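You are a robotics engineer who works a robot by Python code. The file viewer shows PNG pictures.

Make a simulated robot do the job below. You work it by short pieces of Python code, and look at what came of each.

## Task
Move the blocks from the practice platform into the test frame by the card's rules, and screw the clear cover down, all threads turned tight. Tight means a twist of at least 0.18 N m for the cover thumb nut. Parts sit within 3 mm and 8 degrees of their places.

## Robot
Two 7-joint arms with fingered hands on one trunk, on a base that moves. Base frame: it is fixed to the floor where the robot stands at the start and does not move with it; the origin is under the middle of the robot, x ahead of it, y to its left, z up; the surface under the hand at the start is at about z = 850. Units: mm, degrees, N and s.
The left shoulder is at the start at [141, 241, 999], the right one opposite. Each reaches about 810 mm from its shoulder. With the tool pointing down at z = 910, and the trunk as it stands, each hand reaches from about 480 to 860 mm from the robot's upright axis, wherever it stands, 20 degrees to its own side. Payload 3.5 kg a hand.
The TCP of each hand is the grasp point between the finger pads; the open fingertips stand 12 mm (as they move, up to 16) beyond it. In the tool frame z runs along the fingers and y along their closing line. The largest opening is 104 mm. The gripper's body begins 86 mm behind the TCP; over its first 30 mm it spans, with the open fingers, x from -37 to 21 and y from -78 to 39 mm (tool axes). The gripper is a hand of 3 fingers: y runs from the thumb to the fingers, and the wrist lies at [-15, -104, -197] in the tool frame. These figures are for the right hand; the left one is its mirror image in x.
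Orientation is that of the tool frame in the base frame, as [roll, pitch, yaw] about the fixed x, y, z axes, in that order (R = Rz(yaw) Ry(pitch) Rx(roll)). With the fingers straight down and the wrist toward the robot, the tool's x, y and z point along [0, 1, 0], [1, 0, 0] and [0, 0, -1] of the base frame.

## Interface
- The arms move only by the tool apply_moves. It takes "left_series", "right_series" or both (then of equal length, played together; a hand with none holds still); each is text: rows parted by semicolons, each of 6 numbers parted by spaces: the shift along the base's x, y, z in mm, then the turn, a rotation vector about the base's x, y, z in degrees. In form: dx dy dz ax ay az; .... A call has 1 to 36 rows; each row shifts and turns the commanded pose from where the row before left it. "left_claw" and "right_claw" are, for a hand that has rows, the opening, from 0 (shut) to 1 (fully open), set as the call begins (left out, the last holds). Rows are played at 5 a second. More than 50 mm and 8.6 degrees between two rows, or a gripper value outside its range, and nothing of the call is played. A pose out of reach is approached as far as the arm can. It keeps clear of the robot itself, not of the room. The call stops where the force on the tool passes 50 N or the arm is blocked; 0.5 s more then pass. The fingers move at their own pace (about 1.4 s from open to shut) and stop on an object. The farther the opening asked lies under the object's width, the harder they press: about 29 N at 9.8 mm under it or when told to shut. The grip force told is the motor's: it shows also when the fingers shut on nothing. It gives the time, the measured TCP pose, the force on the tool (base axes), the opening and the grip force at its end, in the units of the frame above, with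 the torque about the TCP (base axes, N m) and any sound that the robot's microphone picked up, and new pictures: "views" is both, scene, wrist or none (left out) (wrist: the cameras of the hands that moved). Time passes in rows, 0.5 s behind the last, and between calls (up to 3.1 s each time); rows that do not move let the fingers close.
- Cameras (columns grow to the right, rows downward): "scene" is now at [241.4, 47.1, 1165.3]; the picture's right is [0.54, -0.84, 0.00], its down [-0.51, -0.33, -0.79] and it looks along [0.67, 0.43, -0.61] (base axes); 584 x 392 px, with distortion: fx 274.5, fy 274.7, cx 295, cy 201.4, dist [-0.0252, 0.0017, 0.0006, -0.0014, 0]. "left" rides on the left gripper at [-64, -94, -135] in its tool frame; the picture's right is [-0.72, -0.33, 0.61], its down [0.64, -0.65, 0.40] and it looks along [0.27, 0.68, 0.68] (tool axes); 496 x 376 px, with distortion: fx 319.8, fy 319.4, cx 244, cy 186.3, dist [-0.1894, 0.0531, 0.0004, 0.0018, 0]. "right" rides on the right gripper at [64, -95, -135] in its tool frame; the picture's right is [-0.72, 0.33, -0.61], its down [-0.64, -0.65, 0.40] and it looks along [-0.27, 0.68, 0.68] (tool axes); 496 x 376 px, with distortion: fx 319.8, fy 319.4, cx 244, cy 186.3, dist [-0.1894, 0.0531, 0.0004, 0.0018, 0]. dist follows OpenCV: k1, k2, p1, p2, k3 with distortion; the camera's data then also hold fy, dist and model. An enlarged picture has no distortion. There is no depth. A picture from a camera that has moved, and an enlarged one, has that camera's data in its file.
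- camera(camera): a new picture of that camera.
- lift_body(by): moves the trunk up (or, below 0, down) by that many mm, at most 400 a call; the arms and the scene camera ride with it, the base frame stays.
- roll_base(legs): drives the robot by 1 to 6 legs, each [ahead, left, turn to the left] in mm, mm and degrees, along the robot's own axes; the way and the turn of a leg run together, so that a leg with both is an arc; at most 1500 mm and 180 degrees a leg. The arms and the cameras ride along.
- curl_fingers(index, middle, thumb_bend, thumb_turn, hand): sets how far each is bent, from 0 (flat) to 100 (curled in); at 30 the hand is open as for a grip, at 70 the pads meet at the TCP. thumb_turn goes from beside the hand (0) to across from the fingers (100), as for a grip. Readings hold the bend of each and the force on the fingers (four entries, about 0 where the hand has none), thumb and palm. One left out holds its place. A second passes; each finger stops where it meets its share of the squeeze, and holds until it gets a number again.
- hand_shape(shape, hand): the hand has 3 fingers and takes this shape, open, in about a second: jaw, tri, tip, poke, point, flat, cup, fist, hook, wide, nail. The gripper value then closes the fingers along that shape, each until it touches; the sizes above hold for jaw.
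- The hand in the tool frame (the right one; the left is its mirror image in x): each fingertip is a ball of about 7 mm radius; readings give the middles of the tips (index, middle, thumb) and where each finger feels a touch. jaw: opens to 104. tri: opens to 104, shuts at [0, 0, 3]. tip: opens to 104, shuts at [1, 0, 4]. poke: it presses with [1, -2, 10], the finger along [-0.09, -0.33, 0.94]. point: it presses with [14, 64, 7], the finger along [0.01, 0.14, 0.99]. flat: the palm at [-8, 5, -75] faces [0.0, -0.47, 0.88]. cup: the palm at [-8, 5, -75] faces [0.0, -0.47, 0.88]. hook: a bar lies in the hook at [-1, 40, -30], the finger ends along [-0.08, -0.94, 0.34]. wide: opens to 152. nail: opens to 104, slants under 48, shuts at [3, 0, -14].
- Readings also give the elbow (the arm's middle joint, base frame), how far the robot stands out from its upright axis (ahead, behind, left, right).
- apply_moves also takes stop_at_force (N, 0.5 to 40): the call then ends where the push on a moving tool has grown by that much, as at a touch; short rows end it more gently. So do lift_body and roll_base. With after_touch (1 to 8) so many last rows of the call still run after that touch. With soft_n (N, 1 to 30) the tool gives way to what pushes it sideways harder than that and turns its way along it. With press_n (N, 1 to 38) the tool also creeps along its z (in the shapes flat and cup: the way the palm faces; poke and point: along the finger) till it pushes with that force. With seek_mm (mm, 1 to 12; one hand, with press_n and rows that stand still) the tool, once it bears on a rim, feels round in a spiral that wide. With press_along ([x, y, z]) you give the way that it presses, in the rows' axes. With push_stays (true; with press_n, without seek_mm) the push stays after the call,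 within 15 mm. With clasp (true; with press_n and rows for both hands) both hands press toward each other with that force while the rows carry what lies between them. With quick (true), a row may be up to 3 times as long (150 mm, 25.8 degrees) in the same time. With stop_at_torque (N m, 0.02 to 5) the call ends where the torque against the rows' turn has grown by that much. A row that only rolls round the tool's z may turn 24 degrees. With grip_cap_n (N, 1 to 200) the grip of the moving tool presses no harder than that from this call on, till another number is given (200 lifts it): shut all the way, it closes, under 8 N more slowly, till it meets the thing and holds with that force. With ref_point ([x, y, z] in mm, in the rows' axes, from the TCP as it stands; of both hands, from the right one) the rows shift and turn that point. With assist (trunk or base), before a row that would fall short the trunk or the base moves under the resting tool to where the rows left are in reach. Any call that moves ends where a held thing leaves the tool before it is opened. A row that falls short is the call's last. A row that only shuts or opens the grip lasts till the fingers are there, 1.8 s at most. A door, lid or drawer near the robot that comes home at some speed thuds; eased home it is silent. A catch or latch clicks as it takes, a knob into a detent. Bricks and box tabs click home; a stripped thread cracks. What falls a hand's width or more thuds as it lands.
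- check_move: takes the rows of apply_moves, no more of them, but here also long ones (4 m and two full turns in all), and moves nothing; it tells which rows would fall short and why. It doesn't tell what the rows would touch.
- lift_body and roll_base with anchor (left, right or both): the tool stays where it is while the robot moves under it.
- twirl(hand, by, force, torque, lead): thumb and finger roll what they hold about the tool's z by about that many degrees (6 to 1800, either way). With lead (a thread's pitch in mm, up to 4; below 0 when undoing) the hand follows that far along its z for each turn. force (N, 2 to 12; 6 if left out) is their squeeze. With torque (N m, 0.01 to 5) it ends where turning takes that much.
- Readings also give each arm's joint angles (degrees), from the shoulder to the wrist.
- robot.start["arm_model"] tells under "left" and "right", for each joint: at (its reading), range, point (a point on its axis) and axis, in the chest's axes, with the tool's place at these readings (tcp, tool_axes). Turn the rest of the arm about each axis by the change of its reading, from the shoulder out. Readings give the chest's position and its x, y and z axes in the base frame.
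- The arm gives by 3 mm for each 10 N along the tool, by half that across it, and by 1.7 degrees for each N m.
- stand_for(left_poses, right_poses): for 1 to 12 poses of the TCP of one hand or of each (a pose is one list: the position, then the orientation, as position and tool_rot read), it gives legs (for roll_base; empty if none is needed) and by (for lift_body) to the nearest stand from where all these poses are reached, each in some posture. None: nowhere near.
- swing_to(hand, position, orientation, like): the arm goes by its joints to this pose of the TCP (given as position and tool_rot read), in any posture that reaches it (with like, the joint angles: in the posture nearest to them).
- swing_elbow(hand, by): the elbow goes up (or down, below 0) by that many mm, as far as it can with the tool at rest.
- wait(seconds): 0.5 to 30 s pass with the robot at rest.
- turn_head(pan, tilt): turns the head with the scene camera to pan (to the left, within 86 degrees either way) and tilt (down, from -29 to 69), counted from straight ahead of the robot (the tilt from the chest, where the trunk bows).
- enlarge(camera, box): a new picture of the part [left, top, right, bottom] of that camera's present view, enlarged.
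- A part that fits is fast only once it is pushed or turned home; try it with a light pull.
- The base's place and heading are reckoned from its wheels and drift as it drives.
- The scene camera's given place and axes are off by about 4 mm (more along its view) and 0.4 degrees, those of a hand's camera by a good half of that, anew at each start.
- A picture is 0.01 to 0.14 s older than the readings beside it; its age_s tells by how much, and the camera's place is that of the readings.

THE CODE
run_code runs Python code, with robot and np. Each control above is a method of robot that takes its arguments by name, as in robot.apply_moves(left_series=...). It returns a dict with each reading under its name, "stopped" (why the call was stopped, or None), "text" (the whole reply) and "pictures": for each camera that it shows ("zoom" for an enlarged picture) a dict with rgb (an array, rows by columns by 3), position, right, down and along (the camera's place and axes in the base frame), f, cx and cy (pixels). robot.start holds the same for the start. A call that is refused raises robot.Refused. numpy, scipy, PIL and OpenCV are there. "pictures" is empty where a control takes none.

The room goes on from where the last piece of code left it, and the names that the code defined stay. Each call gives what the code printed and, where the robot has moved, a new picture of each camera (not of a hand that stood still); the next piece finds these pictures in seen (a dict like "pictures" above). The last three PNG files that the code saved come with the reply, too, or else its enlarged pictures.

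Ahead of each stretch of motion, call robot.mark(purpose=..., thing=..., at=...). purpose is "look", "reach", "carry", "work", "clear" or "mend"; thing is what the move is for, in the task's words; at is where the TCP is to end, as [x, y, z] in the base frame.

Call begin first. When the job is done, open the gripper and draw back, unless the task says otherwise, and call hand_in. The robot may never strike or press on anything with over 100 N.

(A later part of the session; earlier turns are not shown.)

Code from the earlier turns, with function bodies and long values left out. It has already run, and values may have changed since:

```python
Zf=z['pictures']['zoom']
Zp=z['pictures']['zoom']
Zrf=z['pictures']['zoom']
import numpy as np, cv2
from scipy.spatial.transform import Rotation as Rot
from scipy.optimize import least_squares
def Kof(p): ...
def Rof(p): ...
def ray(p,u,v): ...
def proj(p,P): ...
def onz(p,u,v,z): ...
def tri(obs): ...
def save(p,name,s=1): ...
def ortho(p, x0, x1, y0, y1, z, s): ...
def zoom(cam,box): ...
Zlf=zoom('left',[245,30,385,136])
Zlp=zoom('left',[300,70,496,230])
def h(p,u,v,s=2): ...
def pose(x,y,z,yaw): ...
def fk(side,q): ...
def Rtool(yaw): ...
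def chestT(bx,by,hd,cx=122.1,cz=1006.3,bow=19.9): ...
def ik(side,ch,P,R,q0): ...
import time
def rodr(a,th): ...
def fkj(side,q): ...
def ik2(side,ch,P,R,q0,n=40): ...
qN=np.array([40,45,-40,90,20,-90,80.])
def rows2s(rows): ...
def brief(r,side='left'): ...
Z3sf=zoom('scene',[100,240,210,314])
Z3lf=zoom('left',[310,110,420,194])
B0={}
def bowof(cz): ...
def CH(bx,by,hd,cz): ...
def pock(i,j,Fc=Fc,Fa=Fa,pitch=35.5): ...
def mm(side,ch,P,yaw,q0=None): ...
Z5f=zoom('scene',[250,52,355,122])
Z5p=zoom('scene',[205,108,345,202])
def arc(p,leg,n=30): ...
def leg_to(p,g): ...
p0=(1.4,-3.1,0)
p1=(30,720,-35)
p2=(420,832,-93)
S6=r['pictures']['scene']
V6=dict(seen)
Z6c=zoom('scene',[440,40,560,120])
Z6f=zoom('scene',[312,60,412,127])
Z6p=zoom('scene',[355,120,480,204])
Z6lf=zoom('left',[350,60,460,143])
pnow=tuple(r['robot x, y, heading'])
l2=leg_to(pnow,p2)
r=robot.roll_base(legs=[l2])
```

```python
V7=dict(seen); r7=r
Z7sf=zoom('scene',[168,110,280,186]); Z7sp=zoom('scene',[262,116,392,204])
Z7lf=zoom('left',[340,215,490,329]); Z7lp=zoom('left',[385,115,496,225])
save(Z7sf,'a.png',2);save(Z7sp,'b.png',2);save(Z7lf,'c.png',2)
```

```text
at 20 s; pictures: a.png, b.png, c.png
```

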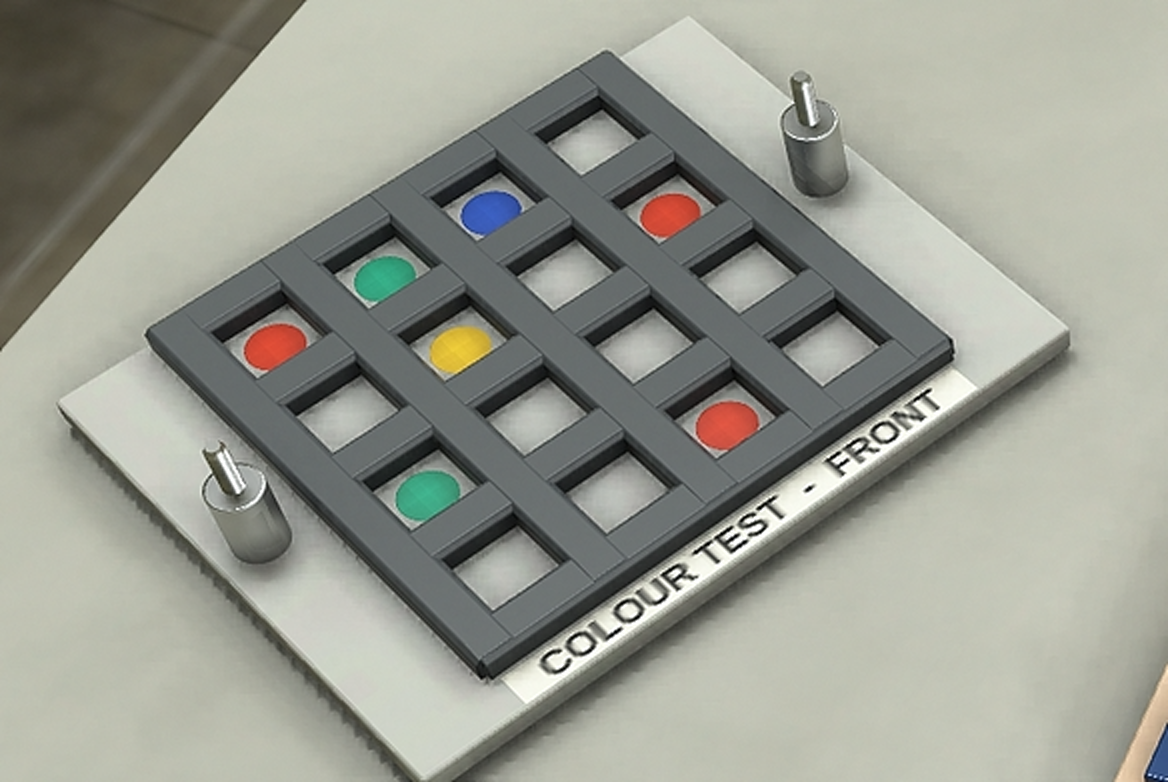

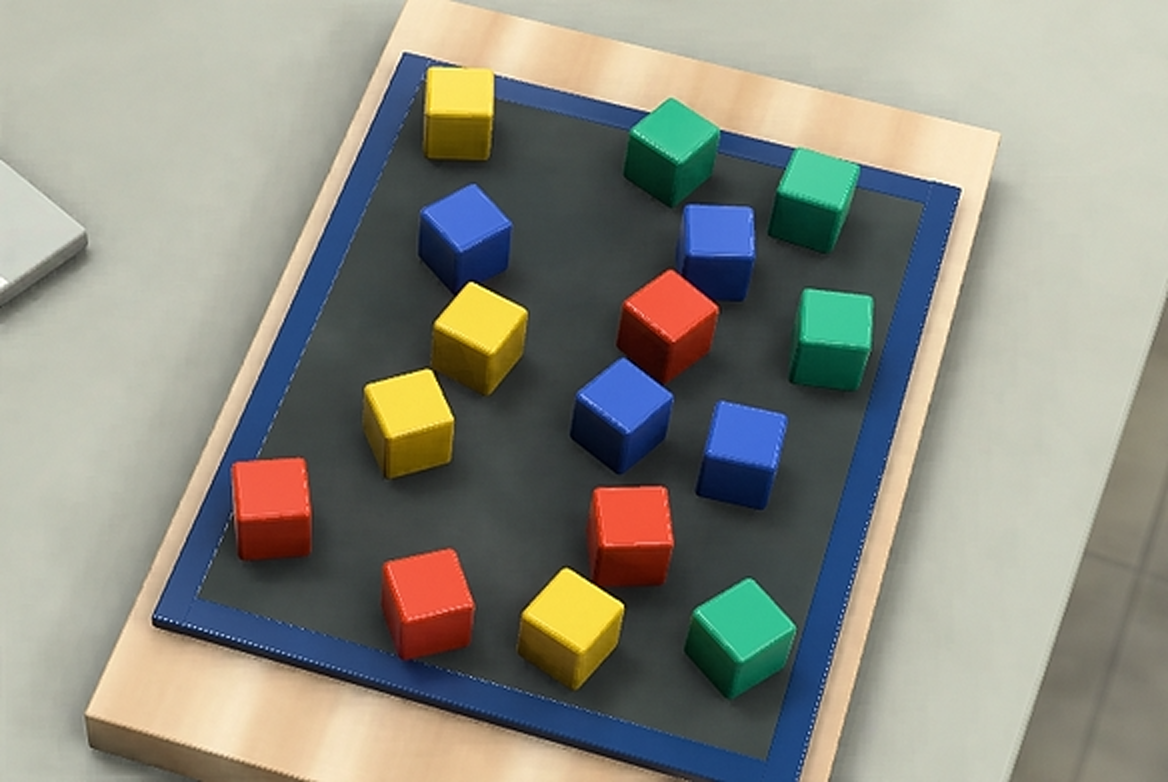

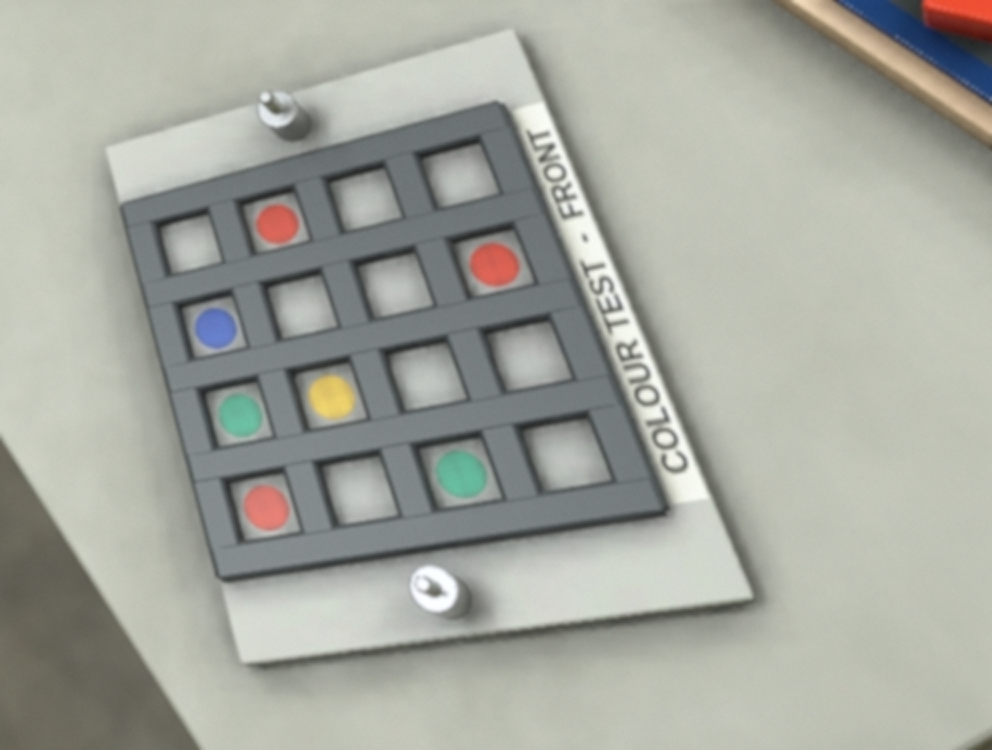

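```python
fitlib='''
from scipy.ndimage import map_coordinates, gaussian_filter1d
from scipy.spatial import ConvexHull
def chan(rgb,c):
    a=rgb.astype(float);R,G,B=a[...,0],a[...,1],a[...,2]
    return dict(R=R-G,Y=(R+G)/2-B,G=G-R,B=B-R,L=(R+G+B)/3)[c]
def corr(p,*ds):
    q=dict(p);R=Rof(p);o=np.array(p['position'],float)
    for d in ds:
        o=o+R.T@d[:3]; R=cv2.Rodrigues(np.radians(np.array(d[3:6],float)))[0].T@R
    q['position']=o;q['right'],q['down'],q['along']=R;return q
def rz(a): a=np.radians(a);return np.array([[np.cos(a),-np.sin(a),0],[np.sin(a),np.cos(a),0],[0,0,1]])
def shift(p,s):
    q=dict(p);R=rz(s[2]);c=np.array([650,300,0.])
    q['position']=R@(p['position']-c)+c+np.array([s[0],s[1],s[3] if len(s)>3 else 0])
    for k in('right','down','along'):q[k]=R@p[k]
    return q
def edge(C,uv,n,w,sg=1.0):
    t=np.arange(-w-3,w+3.01,.5)
    pts=uv[:,None,:]+n[:,None,:]*t[None,:,None]; tg=np.stack([-n[:,1],n[:,0]],1)
    pr=0
    for k in(-1.5,0,1.5): 
        q=pts+tg[:,None,:]*k; pr=pr+map_coordinates(C,[q[...,1],q[...,0]],order=1,mode='nearest')/3
    g=-gaussian_filter1d(pr,2*sg,axis=1,order=1)*2
    i=g[:,6:-6].argmax(1)+6; r=np.arange(len(i))
    a,b,c=g[r,i-1],g[r,i],g[r,i+1]; d=np.clip((a-c)/(2*(a-2*b+c)-1e-9),-1,1)
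    off=t[i]+d*.5
    H,W=C.shape
    ok=(i>6)&(i<len(t)-7)&(pts[...,0].min(1)>0)&(pts[...,0].max(1)<W-1)&(pts[...,1].min(1)>0)&(pts[...,1].max(1)<H-1)
    return uv+n*off[:,None],b,ok,pr
CV=np.array([[a,b,c] for a in(-1,1) for b in(-1,1) for c in(-1,1)],float)
def cubeW(L,b,zt,s,rho): return (L*(s/2-rho))@rz(b[2]).T+np.array([b[0],b[1],zt-s/2])
def inpoly(poly,uv,m):
    return np.array([cv2.pointPolygonTest(poly.astype(np.float32),(float(u),float(v)),True)>-m for u,v in uv])
def meas_cube(p,c,b,zt,s,rho,wmm,others=(),ts=(.2,.4,.6,.8)):
    W=cubeW(CV,b,zt,s,rho); dep=(W.mean(0)-p['position'])@p['along']
    if dep<50: return None
    uv=proj(p,W); H,Wd=p['rgb'].shape[:2]
    if uv[:,0].max()<0 or uv[:,0].min()>Wd or uv[:,1].max()<0 or uv[:,1].min()>H: return None
    k=p['f']/dep; hv=ConvexHull(uv).vertices; L=[];N=[]
    for i,j in zip(hv,np.roll(hv,-1)):
        e=uv[j]-uv[i];ln=np.linalg.norm(e)
        if ln<5*k: continue
        n=np.array([e[1],-e[0]])/ln
        for t in ts: L.append(CV[i]*(1-t)+CV[j]*t);N.append(n)
    L=np.array(L);N=np.array(N); u0=proj(p,cubeW(L,b,zt,s,rho))+N*rho*k
    m,g,ok,pr=edge(chan(p['rgb'],c),u0,N,max(2.5,wmm*k),max(1,.25*k))
    ins=pr[:,:4].mean(1);out=pr[:,-4:].mean(1)
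    ok&=(ins>22)&(out<ins*.35)&(out>-25)&(g>2)
    for poly in others: ok&=~inpoly(poly,u0,(rho+1)*k)
    return L[ok],N[ok],m[ok]
DOTS={(0,0):'R',(0,1):'G',(0,2):'B',(1,1):'Y',(1,3):'R',(2,0):'G',(3,2):'R'}
def frameW(L,F):
    # L: i,j,cx,cy(dot units),wx,wy(pocket units),top flag ; F: x,y,yaw,z,pitch,rdot,w,h
    loc=np.stack([(1.5-L[:,0])*F[4]+L[:,2]*F[5]+L[:,4]*(F[6]/2+RG),(1.5-L[:,1])*F[4]+L[:,3]*F[5]+L[:,5]*(F[6]/2+RG),L[:,6]*(F[7]-RG)],1)
    return loc@rz(F[2]).T+np.array([F[0],F[1],F[3]])
RG=1.0
def meas_frame(p,F,wmm,skip=(),others=(),walls=True):
    Ls=[];Ns=[];Ms=[];dep=(np.array([F[0],F[1],F[3]])-p['position'])@p['along']
    if dep<50: return None
    for i in range(4):
      for j in range(4):
        if (i,j) in skip: continue
        c0=frameW(np.array([[i,j,0,0,0,0,0.]]),F)[0]; k=p['f']/((c0-p['position'])@p['along'])
        if k<=0: continue
        v=rz(F[2]).T@(p['position']-c0); v=v/v[2]*F[7]
        if (i,j) in DOTS:
            t=np.arange(0,6.28,.3927);L=np.zeros((len(t),7));L[:,0]=i;L[:,1]=j;L[:,2]=np.cos(t);L[:,3]=np.sin(t)
            vis=(np.abs(L[:,2]*F[5]+v[0])<F[6]/2-1)&(np.abs(L[:,3]*F[5]+v[1])<F[6]/2-1)
            L2=L.copy();L2[:,2]=np.cos(t+.01);L2[:,3]=np.sin(t+.01)
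            u0=proj(p,frameW(L,F));e=proj(p,frameW(L2,F))-u0;N=np.stack([e[:,1],-e[:,0]],1);N/=np.linalg.norm(N,axis=1)[:,None]
            N*=np.sign(((u0-u0.mean(0))*N).sum(1))[:,None]
            m,g,ok,pr=edge(chan(p['rgb'],DOTS[i,j]),u0,N,max(2.5,wmm*k),max(1,.25*k)); ins=pr[:,:4].mean(1);out=pr[:,-4:].mean(1)
            ok&=vis&(ins>35)&(np.abs(out)<ins*.35)
            for poly in others: ok&=~inpoly(poly,u0,2*k)
            Ls.append(L[ok]);Ns.append(N[ok]);Ms.append(m[ok])
        elif walls:
            for ax in(0,1):
                if abs(v[ax])<1.5: continue
                sg=np.sign(v[ax]); t=np.array([-.3,0,.3])+np.clip(v[1-ax]/F[6],-.4,.4)
                L=np.zeros((3,7));L[:,0]=i;L[:,1]=j;L[:,6]=1;L[:,4+ax]=sg;L[:,5-ax]=t
                u0=proj(p,frameW(L,F));e=u0[2]-u0[0];n=np.array([e[1],-e[0]])/np.linalg.norm(e)
                n*=np.sign((u0[1]-proj(p,c0+[0,0,F[7]])[0])@n);N=np.tile(n,(3,1));u0=u0-N*RG*k
                m,g,ok,pr=edge(chan(p['rgb'],'L'),u0,N,max(2.5,wmm*k),max(1,.25*k)); ins=pr[:,:4].mean(1);out=pr[:,-4:].mean(1)
                ok&=(ins>out+25)&(ins>120)&(out>45)
                for poly in others: ok&=~inpoly(poly,u0,2*k)
                Ls.append(L[ok]);Ns.append(N[ok]);Ms.append(m[ok])
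    if not Ls: return None
    return np.vstack(Ls),np.vstack(Ns),np.vstack(Ms)
'''
open('fitlib.py','w').write(fitlib); exec(fitlib)
names=list(B0)
PAR=dict(left=np.zeros(6),scene=np.zeros(6),right=np.zeros(6),A=np.zeros(4),Bst=np.zeros(4),F=np.array([815.5,325,-24.2,861,35.5,7.5,23,7.]),cube=np.array([898.,20.,1.0]))
for n in names: PAR[n]=B0[n].copy()
SIG=dict(left=[2.5]*3+[.25]*3,right=[2.5]*3+[.25]*3,scene=[4,4,6]+[.4]*3,A=[30,30,3,.5],Bst=[30,30,3,.5])
PICS=[]
def addpic(p,cam,st=None,frame=True,blocks=None,grp=None,skip=(),mask=None):
    g=grp or 'p%d'%len(PICS); PAR.setdefault(g,np.zeros(6)); SIG[g]=[.25]*3+[.04]*3
    PICS.append(dict(p=p,cam=cam,st=st,frame=frame,blocks=list(names if blocks is None else blocks),g=g,skip=tuple(skip),mask=mask,M={})); return PICS[-1]
def camof(e,P=None):
    P=P or PAR; q=corr(e['p'],P[e['cam']],P[e['g']]); return shift(q,P[e['st']]) if e['st'] else q
def hullof(p,W): uv=proj(p,W); return uv[ConvexHull(uv).vertices]
def measure(e,wmm):
    p=camof(e);zt,s,rho=PAR['cube'];e['M']={}
    ex=list(e['mask'] or [])
    hs={n:hullof(p,cubeW(CV,PAR[n],zt,s,rho)) for n in e['blocks']}
    for n in e['blocks']:
        m=meas_cube(p,n[0],PAR[n],zt,s,rho,wmm,[hs[k] for k in hs if k!=n and np.linalg.norm(PAR[k][:2]-PAR[n][:2])<70]+ex)
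        if m is not None and len(m[0])>=5: e['M'][n]=m
    if e['frame']:
        occ=[hullof(p,cubeW(CV,np.r_[frameW(np.array([[i,j,0,0,0,0,0.]]),PAR['F'])[0,:2],PAR['F'][2]],PAR['F'][3]+20,22,0)) for i,j in e['skip']]
        m=meas_frame(p,PAR['F'],wmm,e['skip'],occ+ex)
        if m is not None and len(m[0])>=8: e['M']['F']=m
def res_one(e,n,P,p):
    L,N,M=e['M'][n]
    if n=='F': W=frameW(L,P['F']); rr=-RG*L[:,6]
    else: W=cubeW(L,P[n],*P['cube']); rr=P['cube'][2]
    k=p['f']/((W-p['position'])@p['along'])
    return (((proj(p,W)-M)*N).sum(1)+rr*k)/k
def solve(pics=None,free=None,iters=4,verbose=True):
    pics=[e for e in (pics or PICS) if e['M']]
    keys=[k for k in PAR if (free is None or k in free)]
    off=dict(zip(keys,np.cumsum([0]+[len(PAR[k]) for k in keys]))); nP=sum(len(PAR[k]) for k in keys)
    for it in range(iters):
        H=np.eye(nP)*1e-4;g=np.zeros(nP)
        for k in keys:
            if k in SIG: w=1/np.array(SIG[k],float)**2;ii=off[k]+np.arange(len(w));H[ii,ii]+=w;g[ii]+=w*PAR[k]
        for e in pics:
            p=camof(e);ns=list(e['M']);r0=[res_one(e,n,PAR,p) for n in ns];st=np.cumsum([0]+[len(a) for a in r0]);r=np.concatenate(r0)
            J=np.zeros((len(r),nP))
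            for k in [e['cam'],e['g'],e['st'],'cube']+ns:
                if k not in off: continue
                for i in range(len(PAR[k])):
                    P=dict(PAR);P[k]=PAR[k].copy();P[k][i]+=1e-3
                    if k in ns: a=ns.index(k);J[st[a]:st[a+1],off[k]+i]=(res_one(e,k,P,p)-r0[a])/1e-3
                    else: pp=camof(e,P);J[:,off[k]+i]=(np.concatenate([res_one(e,n,P,pp) for n in ns])-r)/1e-3
            sc_=max(.25,1.5*np.median(np.abs(r))); w=1/(.35**2)/(1+(r/sc_)**2)
            H+=J.T@(J*w[:,None]);g+=J.T@(w*r); e['rms']=1.48*np.median(np.abs(r));e['n']=len(r)
        d=-np.linalg.solve(H,g)
        for k in keys: PAR[k]=PAR[k]+d[off[k]:off[k]+len(PAR[k])]
    sd=np.sqrt(np.diag(np.linalg.inv(H))); SD={k:sd[off[k]:off[k]+len(PAR[k])] for k in keys}
    if verbose: print('fit',[(e['n'],round(e['rms'],2)) for e in pics])
    return SD
def draw(e,s=2):
    p=camof(e);im=cv2.resize(e['p']['rgb'],None,fx=s,fy=s,interpolation=cv2.INTER_CUBIC)
    for n in e['blocks']:
        cv2.polylines(im,[((hullof(p,cubeW(CV,PAR[n],*PAR['cube'][:2],0))+.5)*s-.5).round().astype(np.int32)],True,(255,255,255),1)
    if e['frame']:
        for i in range(4):
            for j in range(4):
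                k=(PAR['F'][6]/2)/(PAR['F'][6]/2+RG)
                L=np.array([[i,j,0,0,a*k,b*k,PAR['F'][7]/(PAR['F'][7]-RG)] for a,b in((1,1),(1,-1),(-1,-1),(-1,1))],float)
                cv2.polylines(im,[((proj(p,frameW(L,PAR['F']))+.5)*s-.5).round().astype(np.int32)],True,(255,0,255),1)
    for n,(L,N,M) in e['M'].items():
        for u,v in M: cv2.circle(im,(int(round((u+.5)*s-.5)),int(round((v+.5)*s-.5))),2,(0,255,255),-1)
    return im
# coarse start from clicked points
dots7s={(0,0):(275,347),(0,1):(385,279),(0,2):(491,214),(1,1):(461,350),(1,3):(670,216),(2,0):(427,495),(3,2):(727,426)}
dots7l={(0,0):(266,508),(0,1):(240,414),(0,2):(215,328),(1,1):(332,397),(1,3):(277,225),(2,0):(461,473),(3,2):(494,265)}
for k in dots7s: print(k,*tri([h(Z7sf,*dots7s[k]),h(Z7lf,*dots7l[k])]),onz(*h(Z7lf,*dots7l[k]),860),pock(*k))
tops7=dict(Y1=(460,91),G1=(675,130),G2=(820,175),B1=(466,216),B2=(718,230),R1=(670,303),G3=(836,317),Y2=(481,318),Y3=(408,405),B3=(623,393),B4=(747,433),R2=(270,488),R3=(428,582),R4=(631,515),Y4=(572,606),G4=(745,617))
for n in names: print(n,onz(*h(Z7sp,*tops7[n]),898)[:2]-B0[n][:2],end=' ')
```

```text
(0, 0) [882.33 331.96 856.42] [4.42, 4.42] [879.63 329.02 860.  ] [885.9  351.74]
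(0, 1) [866.8  298.9  856.59] [4.8, 4.8] [863.97 295.72 860.  ] [871.35 319.36]
(0, 2) [852.06 265.92 855.85] [4.76, 4.76] [849.2  263.16 860.  ] [856.79 286.98]
(1, 1) [833.94 314.46 856.63] [4.52, 4.52] [831.36 311.46 860.  ] [838.97 333.91]
(1, 3) [804.09 248.63 856.22] [4.63, 4.63] [801.46 245.93 860.  ] [809.86 269.15]
(2, 0) [816.27 362.56 857.39] [4.68, 4.68] [813.74 359.06 860.  ] [821.14 380.85]
(3, 2) [753.39 312.03 856.59] [4.66, 4.66] [750.93 308.97 860.  ] [759.65 330.64]
Y1 [-13.2   -5.62] G1 [-13.67  -5.92] G2 [-12.47  -5.77] B1 [-13.77  -5.88] B2 [-12.26  -4.45] R1 [-11.81  -5.9 ] G3 [-10.74  -5.4 ] Y2 [-12.23  -6.54] Y3 [-12.07  -5.16] B3 [-11.07  -6.41] B4 [-10.75  -5.91] R2 [-10.47  -7.48] R3 [-10.31  -6.91] R4 [-10.3   -5.87] Y4 [-10.05  -7.61] G4 [-11.3   -5.71]
at 20 s; pictures: none, as the robot has not moved
```

```python
from scipy.signal import fftconvolve
def colmasks(rgb):
    hsv=cv2.cvtColor(rgb,cv2.COLOR_RGB2HSV).astype(int);H,S,V=hsv[...,0],hsv[...,1],hsv[...,2]
    ok=(S>95)&(V>45)
    return dict(R=ok&((H<8)|(H>172)),Y=ok&(H>18)&(H<32)&(S>130),G=ok&(H>65)&(H<90),B=ok&(H>108)&(H<125))
def align(e,maxmm=30):
    PAR[e['g']]=np.zeros(6); p=camof(e);cm=colmasks(p['rgb']);Hh,Ww=p['rgb'].shape[:2];T=0
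    dep=(np.array([680,300,880])-p['position'])@p['along']; m=int(min(150,maxmm*p['f']/dep))
    for c in 'RYGB':
        t=np.zeros((Hh+2*m,Ww+2*m),np.uint8)
        for n in e['blocks']:
            if n[0]==c and (np.r_[PAR[n][:2],890]-p['position'])@p['along']>50: cv2.fillConvexPoly(t,(hullof(p,cubeW(CV,PAR[n],*PAR['cube'][:2],0))+m).round().astype(np.int32),1)
        if e['frame']:
            for (i,j),cc in DOTS.items():
                if cc==c and (i,j) not in e['skip']:
                    L=np.array([[i,j,np.cos(a),np.sin(a),0,0,0] for a in np.arange(0,6.28,.4)]);cv2.fillConvexPoly(t,(proj(p,frameW(L,PAR['F']))+m).round().astype(np.int32),1)
        T=T+fftconvolve(t.astype(float),cm[c][::-1,::-1].astype(float),mode='valid')
    dv,du=np.unravel_index(T.argmax(),T.shape);du,dv=m-du,m-dv
    cen=onz(p,Ww/2,Hh/2,880);u0=proj(p,cen)[0]
    f=lambda x: proj(corr(p,np.r_[x,0,0,0,0]),cen)[0]-u0-[du,dv]
    PAR[e['g']]=np.r_[least_squares(f,[0,0.]).x,0,0,0,0]
    return du,dv
PICS=[]
addpic(Z7sf,'scene',blocks=[],grp='g7s');addpic(Z7sp,'scene',frame=False,grp='g7s');addpic(Z7lf,'left',blocks=[],grp='g7l');addpic(Z7lp,'left',frame=False,grp='g7l')
addpic(Zf,'scene','A',blocks=[],grp='g0s');addpic(Zp,'scene','A',frame=False,grp='g0s');addpic(Zlf,'left','A',blocks=[],grp='g0l');addpic(Zlp,'left','A',frame=False,grp='g0l')
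addpic(Zrf,'right','A',blocks=[],grp='g0r');addpic(Z3lf,'left','A',blocks=[],grp='g3l');addpic(Z3sf,'scene','A',blocks=[],grp='g3s');addpic(Z5f,'scene','A',blocks=[],grp='g5s');addpic(Z5p,'scene','A',frame=False,grp='g5s')
addpic(Z6f,'scene','Bst',blocks=[],grp='g6s');addpic(Z6p,'scene','Bst',frame=False,grp='g6s');addpic(Z6lf,'left','Bst',blocks=[],grp='g6l')
for e in PICS:
    print(align(e),end=' ');measure(e,3.0);PAR[e['g']]=np.zeros(6)
t0=time.time();SD=solve(iters=6);print(time.time()-t0)
for w in (2,1,0.8):
    for e in PICS: measure(e,w)
    SD=solve(iters=3)
for k in ['left','scene','right','A','Bst','F','cube']: print(k,PAR[k],'+-',SD[k])
save(draw(PICS[0]),'a.png');save(draw(PICS[1]),'b.png');save(draw(PICS[7]),'c.png')
```

```text
(np.int64(20), np.int64(-13)) (np.int64(23), np.int64(-3)) (np.int64(-13), np.int64(-30)) (np.int64(-7), np.int64(-34)) (np.int64(-10), np.int64(-2)) (np.int64(-12), np.int64(6)) (np.int64(-8), np.int64(-7)) (np.int64(-1), np.int64(-1)) (np.int64(5), np.int64(1)) (np.int64(-6), np.int64(-9)) (np.int64(-7), np.int64(0)) (np.int64(-13), np.int64(-2)) (np.int64(-14), np.int64(7)) (np.int64(4), np.int64(-2)) (np.int64(3), np.int64(9)) (np.int64(-5), np.int64(-18)) fit [(130, np.float64(0.12)), (332, np.float64(0.11)), (136, np.float64(0.11)), (187, np.float64(0.48)), (34, np.float64(0.18)), (324, np.float64(0.15)), (107, np.float64(0.11)), (361, np.float64(0.26)), (118, np.float64(0.09)), (124, np.float64(0.1)), (100, np.float64(0.08)), (103, np.float64(0.06)), (362, np.float64(0.1)), (90, np.float64(0.08)), (354, np.float64(0.1)), (128, np.float64(0.09))]
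1.4594910144805908
fit [(124, np.float64(0.12)), (326, np.float64(0.11)), (127, np.float64(0.09)), (256, np.float64(0.38)), (63, np.float64(0.14)), (322, np.float64(0.16)), (110, np.float64(0.12)), (364, np.float64(0.25)), (116, np.float64(0.08)), (120, np.float64(0.1)), (104, np.float64(0.08)), (103, np.float64(0.07)), (361, np.float64(0.1)), (90, np.float64(0.06)), (341, np.float64(0.09)), (118, np.float64(0.09))]
fit [(124, np.float64(0.11)), (326, np.float64(0.11)), (126, np.float64(0.09)), (255, np.float64(0.38)), (66, np.float64(0.14)), (321, np.float64(0.16)), (110, np.float64(0.12)), (362, np.float64(0.26)), (116, np.float64(0.08)), (120, np.float64(0.1)), (104, np.float64(0.08)), (103, np.float64(0.06)), (363, np.float64(0.1)), (90, np.float64(0.05)), (341, np.float64(0.09)), (118, np.float64(0.09))]
fit [(124, np.float64(0.11)), (326, np.float64(0.11)), (126, np.float64(0.09)), (255, np.float64(0.38)), (67, np.float64(0.13)), (321, np.float64(0.16)), (110, np.float64(0.12)), (362, np.float64(0.25)), (116, np.float64(0.08)), (120, np.float64(0.1)), (104, np.float64(0.08)), (103, np.float64(0.06)), (363, np.float64(0.1)), (90, np.float64(0.05)), (341, np.float64(0.09)), (118, np.float64(0.09))]
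left [ 2.01  4.75 -0.48 -0.   -0.05  0.29] +- [0.88 1.12 0.81 0.05 0.04 0.05]
scene [ 1.51 -1.73 -2.76 -0.02  0.1   0.13] +- [0.98 1.05 0.77 0.03 0.05 0.06]
right [-0.56 -0.26 -3.07  0.26 -0.22 -0.06] +- [1.42 1.19 1.21 0.09 0.1  0.09]
A [ -8.24 -16.74  -0.79   0.34] +- [1.69 1.29 0.04 0.35]
Bst [-7.99 -7.67 -0.33  0.09] +- [1.03 1.07 0.05 0.36]
F [809.47 309.45 -25.05 861.85  35.94   8.15  22.23   6.  ] +- [1.13 1.04 0.08 1.48 0.05 0.03 0.13 0.09]
cube [896.64  20.59   1.19] +- [1.45 0.06 0.09]
at 20 s; pictures: a.png, b.png, c.png
```

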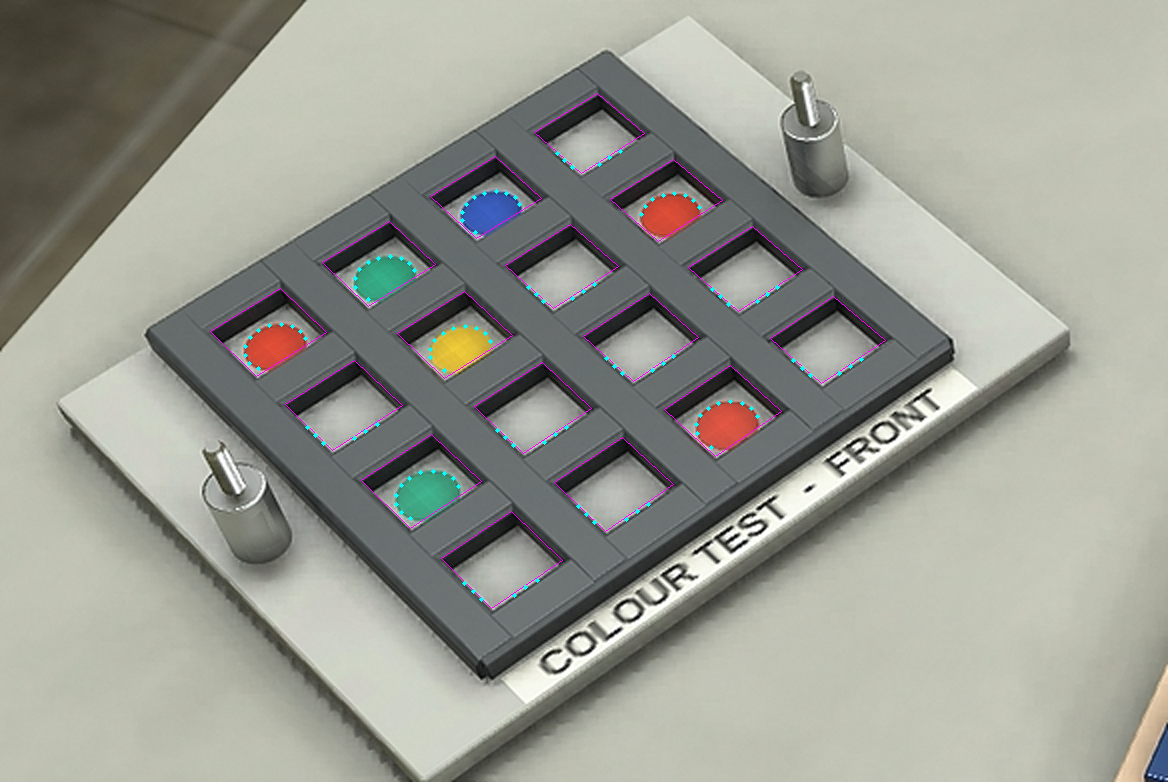

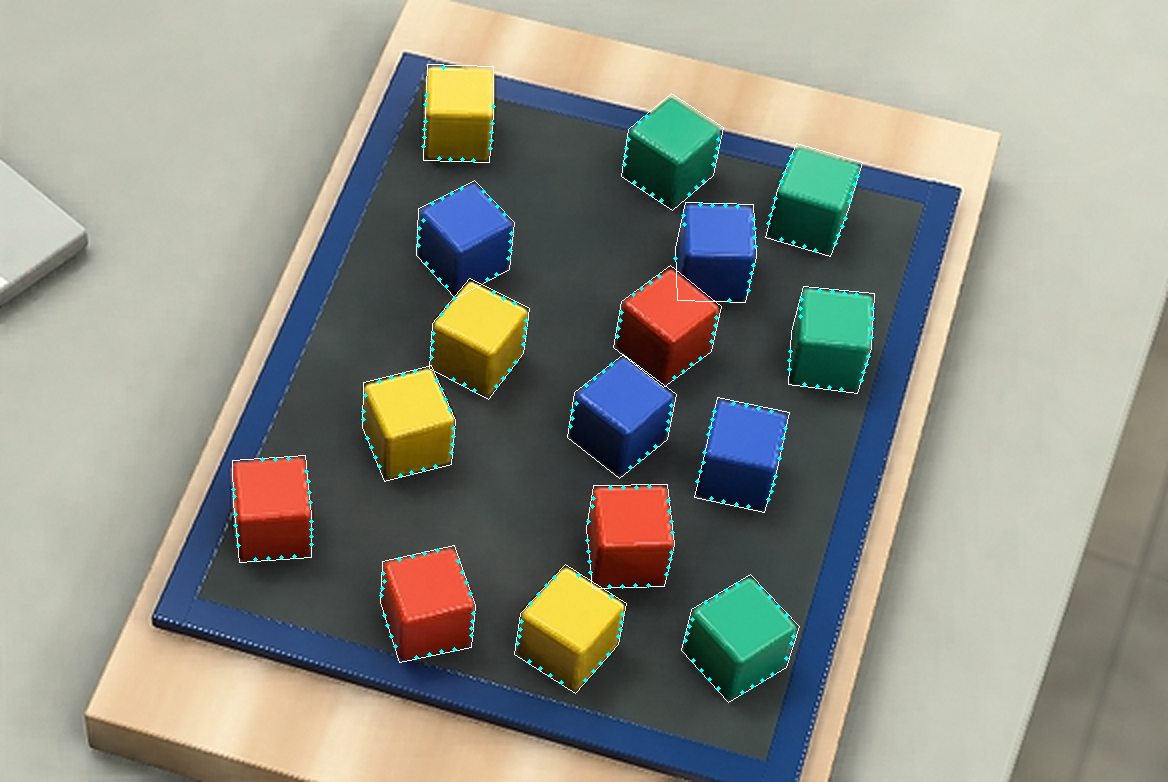

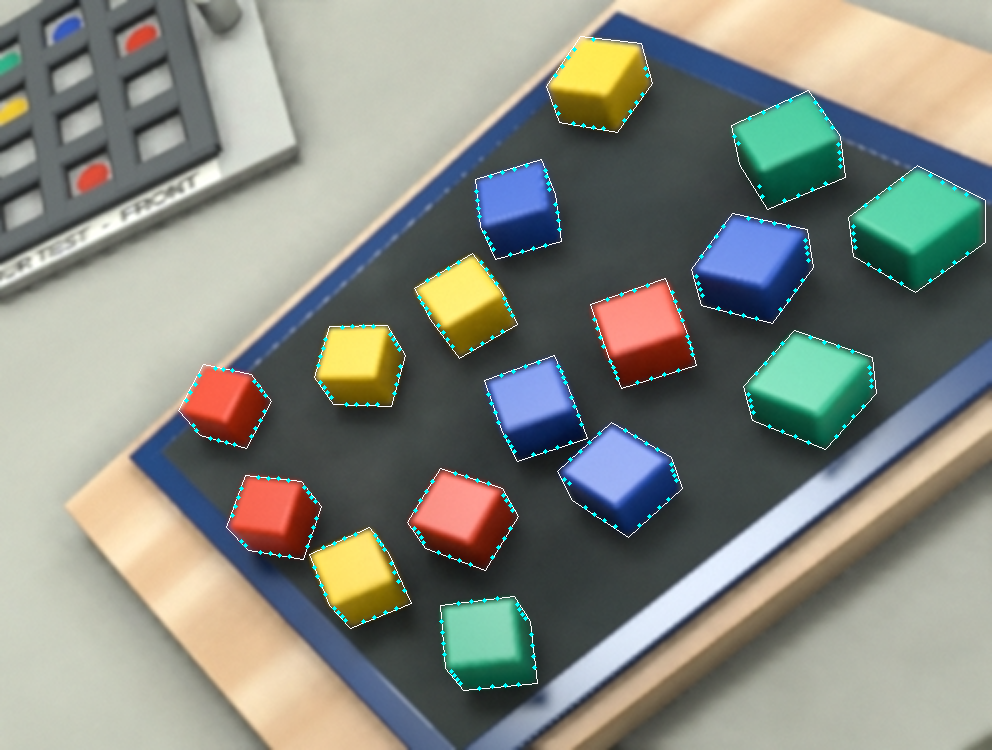

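```python
def chan(rgb,c):
    a=(rgb/255.)**2.2;R,G,B=a[...,0],a[...,1],a[...,2]
    x=dict(R=R-G,Y=(R+G)/2-B,G=G-R,B=B-R,L=(R+G+B)/3)[c]
    return x*dict(R=900,Y=900,G=1500,B=1500,L=500)[c]
src=fitlib[fitlib.index('def meas_frame'):].replace('(ins>out+25)&(ins>120)&(out>45)','(ins>out*1.7)&(ins>85)&(out>12)')
exec(src)
for w in (1,0.8):
    for e in PICS: measure(e,w)
    SD=solve(iters=3,verbose=False)
def rep(keys=('left','scene','F','cube')):
    print([(e['n'],round(float(e['rms']),2)) for e in PICS[-12:] if e['M'] and 'rms' in e])
    for k in keys: print(k,PAR[k],'+-',SD.get(k))
rep()
for n in names: print(n,PAR[n])
SOL=['RGBY','BYGR','GRYB','YBRG']
def sqd(P,b):
    l=rz(b[2])[:2,:2].T@(P-b[:2]); return np.linalg.norm(np.maximum(np.abs(l)-10,0))
def clear(n,yaw,rest):
    d=np.array([np.cos(np.radians(yaw)),np.sin(np.radians(yaw))])
    return min([sqd(PAR[n][:2]+d*t,PAR[k]) for k in rest if k!=n for t in(-24,-17,17,24)]+[30])
chN=(np.array(r7['chest position']),np.array(r7['chest axes']).T)
OPT={}
for n in names:
    OPT[n]=[(y,mm('left',chN,np.r_[PAR[n][:2],893],y)[0]) for y in PAR[n][2]+np.array([-180,-90,0]) if -200<y<-25]
    print(n,[(round(y),round(m),round(clear(n,y,names),1)) for y,m in OPT[n]])
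```

```text
[(78, 0.14), (315, 0.2), (110, 0.09), (325, 0.14), (116, 0.09), (118, 0.09), (104, 0.14), (103, 0.1), (348, 0.13), (90, 0.15), (304, 0.17), (118, 0.06)]
left [ 1.95  3.64 -0.7  -0.1  -0.    0.29] +- [0.89 1.16 0.81 0.05 0.04 0.06]
scene [ 1.76 -1.78 -2.33 -0.05  0.08  0.11] +- [1.01 1.07 0.77 0.03 0.05 0.06]
F [809.05 309.96 -25.06 861.97  35.91   8.21  21.91   5.82] +- [1.16 1.07 0.08 1.5  0.06 0.03 0.14 0.09]
cube [896.83  20.25   1.  ] +- [1.47 0.07 0.11]
Y1 [580.17 185.62  18.49]
G1 [512.91 177.39 -22.3 ]
G2 [466.74 180.87  -1.81]
B1 [561.35 234.01 -34.04]
B2 [488.93 212.04  18.49]
R1 [494.25 244.93 -27.24]
G3 [447.74 232.39  12.31]
Y2 [544.72 269.24 -13.11]
Y3 [553.79 306.35  39.52]
B3 [496.91 281.66 -23.83]
B4 [460.77 282.81   5.81]
R2 [579.61 348.55  26.13]
R3 [527.77 363.37  35.63]
R4 [482.35 321.51  22.65]
Y4 [488.37 357.   -17.81]
G4 [444.19 343.38 -34.74]
Y1 [(-162, -1, 30), (-72, 43, np.float64(14.5))]
G1 [(-112, 41, np.float64(21.3))]
G2 [(-182, -1, np.float64(11.6)), (-92, 32, np.float64(12.6))]
B1 [(-124, 57, np.float64(20.8)), (-34, 22, np.float64(12.0))]
B2 [(-162, 23, np.float64(13.5)), (-72, 34, np.float64(4.9))]
R1 [(-117, 50, np.float64(2.8)), (-27, 20, np.float64(18.0))]
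G3 [(-168, 28, np.float64(10.1)), (-78, 32, np.float64(18.3))]
Y2 [(-193, 26, np.float64(15.2)), (-103, 56, np.float64(1.5))]
Y3 [(-140, 56, np.float64(10.0)), (-50, 18, np.float64(16.6))]
B3 [(-114, 54, np.float64(3.0))]
B4 [(-174, 44, np.float64(2.7)), (-84, 38, np.float64(16.6))]
R2 [(-154, 51, np.float64(17.8)), (-64, 23, np.float64(28.8))]
R3 [(-144, 43, np.float64(11.3)), (-54, 12, np.float64(21.8))]
R4 [(-157, 57, np.float64(16.7)), (-67, 23, np.float64(4.5))]
Y4 [(-198, 48, np.float64(11.4)), (-108, 38, np.float64(2.2))]
G4 [(-125, 46, np.float64(20.9)), (-35, 4, np.float64(6.1))]
at 20 s; pictures: none, as the robot has not moved
```

```python
import random,itertools
from functools import lru_cache
CL={(n,i):{k:min(sqd(PAR[n][:2]+np.array([np.cos(np.radians(y)),np.sin(np.radians(y))])*t,PAR[k]) for t in(-24,-17,17,24)) for k in names if k!=n} for n in names for i,(y,m) in enumerate(OPT[n])}
def stepcost(n,rest):
    best=(1e9,None,None)
    for i,(y,m) in enumerate(OPT[n]):
        if m<20: continue
        c=min([CL[n,i][k] for k in rest if k!=n]+[30]); cost=abs(y+115)/20+max(0,19-c)**2/8+max(0,35-m)/10
        if cost<best[0]: best=(cost,y,c)
    return best
@lru_cache(None)
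def dp(rest):
    if not rest: return 0,()
    done=[n for n in names if n not in rest]; g=len(done)//4; best=(1e9,())
    for n in rest:
        if sum(k[0]==n[0] for k in done)>g: continue
        c,y,cl_=stepcost(n,rest); c2,seq=dp(tuple(k for k in rest if k!=n))
        if c+c2<best[0]: best=(c+c2,((n,y,cl_),)+seq)
    return best
cost,seq=dp(tuple(names))
ORDER=[]
for k,(n,y,c) in enumerate(seq):
    j=3-k//4; i=[SOL[i][j] for i in range(4)].index(n[0]); ORDER.append((n,y,(i,j))); print(k,n,round(y),round(c,1),(i,j))
robot.mark(purpose='reach',thing='first block',at=[float(PAR[ORDER[0][0]][0]),float(PAR[ORDER[0][0]][1]),891])
r=robot.hand_shape(shape='tip',hand='left'); print(r['text'])
```

```text
0 G1 -112 21.3 (3, 3)
1 B1 -124 20.8 (2, 3)
2 Y1 -72 30 (0, 3)
3 R2 -154 17.8 (1, 3)
4 G3 -78 18.3 (1, 2)
5 R4 -157 16.7 (3, 2)
6 B4 -84 23.8 (0, 2)
7 Y4 -108 21.6 (2, 2)
8 R1 -27 18.8 (2, 1)
9 B3 -114 30 (3, 1)
10 Y2 -193 28.3 (1, 1)
11 G4 -125 30 (0, 1)
12 Y3 -140 30 (3, 0)
13 B2 -72 18.1 (1, 0)
14 G2 -92 30 (2, 0)
15 R3 -144 30 (0, 0)
time: 20.7
left_position: [828.6, 437.0, 1475.1]
left_tool_rot: [179.6, -0.1, -3.9]
left_force: [0.1, -0.1, 0.2]
left_ft_torque: [0.01, 0.01, -0.01]
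left_gripper_width: 97.7
left_finger_force: 0.1
left_shape: tip
left_bend: [31.0, 92.0, 30.0, 97.0]
left_finger forces: [0.0, 0.0, 0.0, 0.1, 0.1, 0.0]
left_fingertips: [[-0.1, 58.2, 2.1], [8.8, -4.0, -45.7], [-0.1, -58.5, 1.5]]
left_joint angles: [10.2, 124.1, 32.4, 80.6, 118.9, -91.5, 9.2]
left_elbow: [885.0, 748.4, 1487.0]
right_position: [11.4, 446.3, 1487.1]
right_tool_rot: [179.9, -0.3, -4.0]
right_force: [-1.0, 0.2, 0.3]
right_ft_torque: [0.02, -0.01, 0.0]
right_gripper_width: 104.0
right_finger_force: 0.0
right_shape: jaw
right_bend: [30.0, 30.0, 30.0, 97.0]
right_finger forces: [0.0, 0.0, 0.0, 0.0, 0.0, 0.0]
right_fingertips: [[5.9, 58.1, 2.6], [-11.6, 59.4, 4.9], [-0.1, -58.7, 1.9]]
right_joint angles: [136.0, 53.9, -68.9, 79.3, 88.6, -115.4, 26.0]
right_elbow: [-72.1, 675.9, 1448.0]
trunk travel left (down, up): [-398.0, 356.0]
robot x, y, heading: [404.3, 822.8, -94.0]
stands out: [482.0, 240.0, 553.0, 537.0]
chest position: [405.2, 803.7, 1303.8]
chest axes: [[-0.0679, -0.9957, -0.0624], [0.9977, -0.068, 0.0001], [-0.0043, -0.0622, 0.9981]]
head pan, tilt: [25.0, 60.0]
stops so far: 1
at 21 s; pictures: scene, left
```

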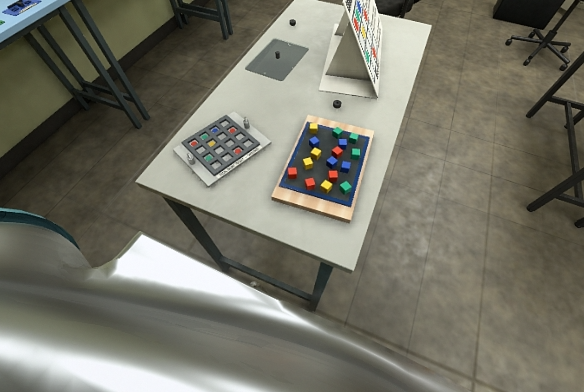

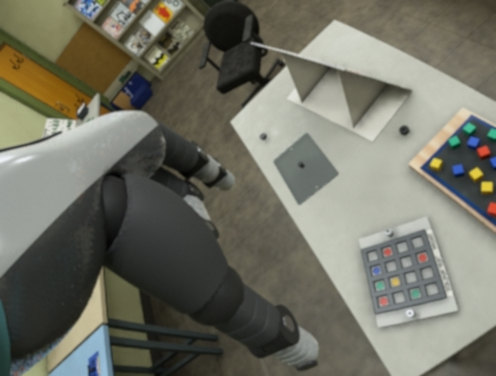

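```python
ST={}
def upd(r):
    ST.update({k:v for k,v in r.items() if k not in('pictures',)}); return r
upd(r)
def cur(side='left'):
    return np.array(ST[side+'_position'],float),Rot.from_euler('xyz',ST[side+'_tool_rot'],degrees=True).as_matrix()
def plan(goal,Rg,via=(),side='left',vmax=45,wmax=8.0,blend=25,nmin=2,rot_span=(0,1),start=None,ease=True):
    P0,R0=start or cur(side); W=[P0]+[np.array(v,float) for v in via]+[np.array(goal,float)]
    pts=[W[0]]
    for i in range(1,len(W)-1):
        a,b,c=W[i-1],W[i],W[i+1]; la,lc=np.linalg.norm(a-b),np.linalg.norm(c-b)
        p=b+(a-b)/la*min(blend,la*(1 if i==1 else .5)*.999);q=b+(c-b)/lc*min(blend,lc*(1 if i==len(W)-2 else .5)*.999)
        pts+= [(1-t)**2*p+2*t*(1-t)*b+t*t*q for t in np.linspace(0,1,12)]
    pts.append(W[-1]);pts=np.array(pts);s=np.r_[0,np.cumsum(np.linalg.norm(np.diff(pts,axis=0),axis=1)+1e-9)]
    rv=Rot.from_matrix(Rg@R0.T).as_rotvec(degrees=True)
    for n in range(nmin,37):
        v=np.minimum(1,np.minimum((np.arange(n)+.7)/2.2,(n-np.arange(n)-.4)/2.6)) if ease else np.ones(n)
        u=np.r_[0,np.cumsum(v)]/v.sum()
        Q=np.stack([np.interp(u*s[-1],s,pts[:,k]) for k in range(3)],1)
        ur=np.clip((u-rot_span[0])/(rot_span[1]-rot_span[0]),0,1)
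        rows=np.c_[np.diff(Q,axis=0),np.diff(ur)[:,None]*rv]
        if np.linalg.norm(rows[:,:3],axis=1).max()<=vmax and np.linalg.norm(rows[:,3:],axis=1).max()<=wmax: return rows
    raise ValueError('too long')
def play(rows,side='left',claw=None,quiet=False,**kw):
    a={side+'_series':rows2s(rows)}
    if claw is not None: a[side+'_claw']=float(claw)
    r=upd(robot.apply_moves(**a,**kw))
    if not quiet: brief(r,side)
    return r
def brief(r,side='left'):
    keys=['time',side+'_position',side+'_tool_rot',side+'_force',side+'_gripper_width',side+'_finger_force']
    print(' | '.join('%s %s'%(k.replace(side+'_',''),r[k]) for k in keys))
    known=('time','left_','right_','trunk travel','robot x','stands out','chest ','head pan','stops so far')
    ex=[l for l in r['text'].split('\n') if not l.startswith(known)]
    if ex: print('   >>',' / '.join(ex))
n,yaw,pk=ORDER[0]
goal=np.r_[PAR[n][:2],940]
rows=plan(goal,Rtool(yaw),via=[goal+[30,25,130]],blend=120); print(len(rows))
print(robot.check_move(left_series=rows2s(rows))['text'])
q=np.array(ST['left_joint angles']);P,R=cur()
for row in rows:
    P=P+row[:3];R=Rot.from_rotvec(row[3:],degrees=True).as_matrix()@R
    q,e,mg,ps=ik2('left',chN,P,R,q,12);print(P.round(),q.round(),round(e,1),ps[3].round())
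```

```text
18
left hand would fall short: row 14, 15, 16, 17, 18 (row 14: joint 1, 2 at its end (1 is at the shoulder); short by 20.0 mm and 1.0 degrees; another posture of the arm reaches the last pose; with assist the robot looks for a place from which the rows are in reach)
left fingertips at the last pose, as now bent (base frame): [[491.0, 123.0, 939.0], [523.0, 177.0, 988.0], [535.0, 232.0, 939.0]]
[ 822.  431. 1465.] [  9. 123.  33.  83. 118. -91.  11.] 0.0 [ 888.  744. 1480.]
[ 804.  417. 1441.] [  7. 121.  34.  89. 116. -87.  14.] 0.0 [ 893.  737. 1472.]
[ 782.  399. 1409.] [  4. 119.  34.  95. 114. -82.  18.] 0.0 [ 897.  727. 1464.]
[ 760.  381. 1378.] [ -1. 119.  35. 100. 111. -76.  22.] 0.0 [ 897.  714. 1460.]
[ 738.  362. 1346.] [ -7. 119.  36. 103. 109. -71.  26.] 0.0 [ 895.  699. 1457.]
[ 715.  344. 1315.] [-13. 120.  38. 105. 106. -65.  29.] 0.0 [ 890.  680. 1457.]
[ 693.  326. 1283.] [-20. 122.  39. 107. 102. -59.  33.] 0.0 [ 881.  659. 1456.]
[ 671.  308. 1252.] [-27. 125.  41. 107.  99. -54.  36.] 0.0 [ 870.  635. 1455.]
[ 649.  289. 1220.] [-34. 129.  42. 105.  95. -49.  40.] 0.0 [ 855.  609. 1451.]
[ 626.  271. 1189.] [-41. 133.  44. 103.  92. -45.  43.] 0.0 [ 838.  583. 1444.]
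[ 604.  253. 1157.] [-48. 138.  45.  99.  89. -41.  46.] 0.0 [ 818.  557. 1433.]
[ 583.  235. 1124.] [-55. 142.  46.  95.  86. -37.  48.] 0.0 [ 797.  532. 1418.]
[ 564.  220. 1089.] [-61. 147.  46.  89.  84. -34.  49.] 0.0 [ 774.  512. 1400.]
[ 547.  206. 1053.] [-66. 147.  48.  83.  81. -31.  49.] 34.4 [ 772.  503. 1377.]
[ 533.  194. 1014.] [-66. 147.  45.  79.  80. -26.  51.] 98.7 [ 773.  503. 1376.]
[521. 184. 974.] [-66. 147.  43.  75.  77. -21.  55.] 159.4 [ 774.  503. 1375.]
[515. 179. 949.] [-66. 147.  41.  74.  73. -18.  59.] 195.2 [ 774.  503. 1374.]
[513. 177. 940.] [-66. 147.  40.  73.  72. -17.  61.] 208.5 [ 775.  503. 1374.]
at 23 s; pictures: scene
```

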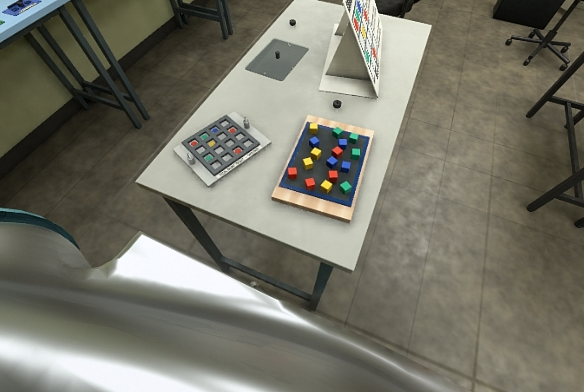

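```python
Pw=np.array([660,300,1090.])
q,e,mg,ps=ik2('left',chN,Pw,Rtool(-112),qN,60);print(q.round(),e,ps[3])
def rot_of(R): return [float(v) for v in Rot.from_matrix(R).as_euler('xyz',degrees=True)]
r=upd(robot.swing_to(hand='left',position=Pw.tolist(),orientation=rot_of(Rtool(-112)),like=q.round(1).tolist())); brief(r); print(r['left_joint angles'],r['left_elbow'],r['chest position'])
```

```text
[ 63.  62. -55. 109.  64. -68.  25.] 1.530555893832145e-13 [ 889.15  602.76 1236.36]
time 27.8 | position [660.7, 300.0, 1089.2] | tool_rot [-179.9, 0.0, -22.0] | force [-0.1, 0.9, -0.4] | gripper_width 97.7 | finger_force 0.0
[62.7, 61.9, -54.1, 109.4, 64.1, -68.3, 25.1] [887.3, 600.0, 1234.1] [405.4, 803.8, 1304.2]
at 28 s; pictures: scene, left
```

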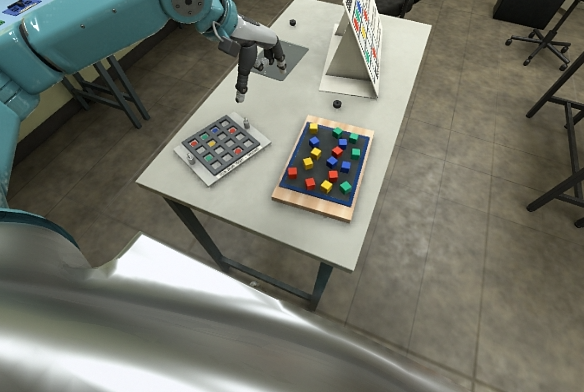

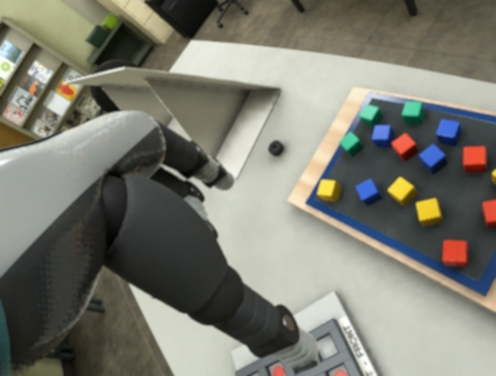

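```python
z=zoom('left',[300,90,496,280]); e=addpic(z,'left',frame=False)
z2=zoom('scene',[262,116,392,204]); e2=addpic(z2,'scene',frame=False)
Zhand=zoom('scene',[200,10,320,110]); save(Zhand,'b.png',2)
for w in (3,1,.8):
    measure(e,w);measure(e2,w);SD=solve(iters=3,verbose=False)
rep(); print(PAR[e['g']],PAR['G1'])
n,yaw,pk=ORDER[0]; yaw=PAR[n][2]-90
goal=np.r_[PAR[n][:2],930]
robot.mark(purpose='reach',thing='green block',at=[float(goal[0]),float(goal[1]),890])
r=play(plan(goal,Rtool(yaw),via=[goal+[15,12,70]],blend=80),claw=0.3)
print(r['left_fingertips'],r['left_bend'],r['left_joint angles'],r['chest position'])
```

```text
[(110, 0.08), (325, 0.16), (116, 0.09), (118, 0.1), (104, 0.14), (103, 0.12), (348, 0.13), (90, 0.17), (304, 0.18), (118, 0.08), (228, 0.25), (289, 0.23)]
left [ 0.75  2.51  0.05 -0.21 -0.1   0.24] +- [0.83 1.01 0.79 0.05 0.04 0.05]
scene [ 2.08 -3.15 -0.78 -0.04 -0.02  0.02] +- [0.86 0.86 0.74 0.03 0.05 0.06]
F [811.81 308.46 -24.93 859.87  36.     8.23  21.87   5.78] +- [1.05 0.97 0.08 1.1  0.04 0.02 0.13 0.09]
cube [894.84  20.23   0.88] +- [1.09 0.06 0.1 ]
[-0.09 -0.75 -0.32  0.12  0.   -0.08] [515.22 175.   -22.24]
time 32.0 | position [514.6, 173.3, 930.6] | tool_rot [-179.9, 0.0, -22.0] | force [0.4, -0.3, -0.2] | gripper_width 27.6 | finger_force 0.1
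   >> left joints allow a turn about the tool's z of: [30.0, -70.0]
[[-0.2, 19.7, 4.2], [9.1, -4.0, -46.8], [-0.5, -20.3, 3.4]] [59.0, 93.0, 59.0, 100.0] [62.3, 20.0, -62.8, 57.1, 47.4, -50.3, 17.0] [405.3, 803.8, 1304.2]
at 32 s; pictures: scene, left, b.png
```

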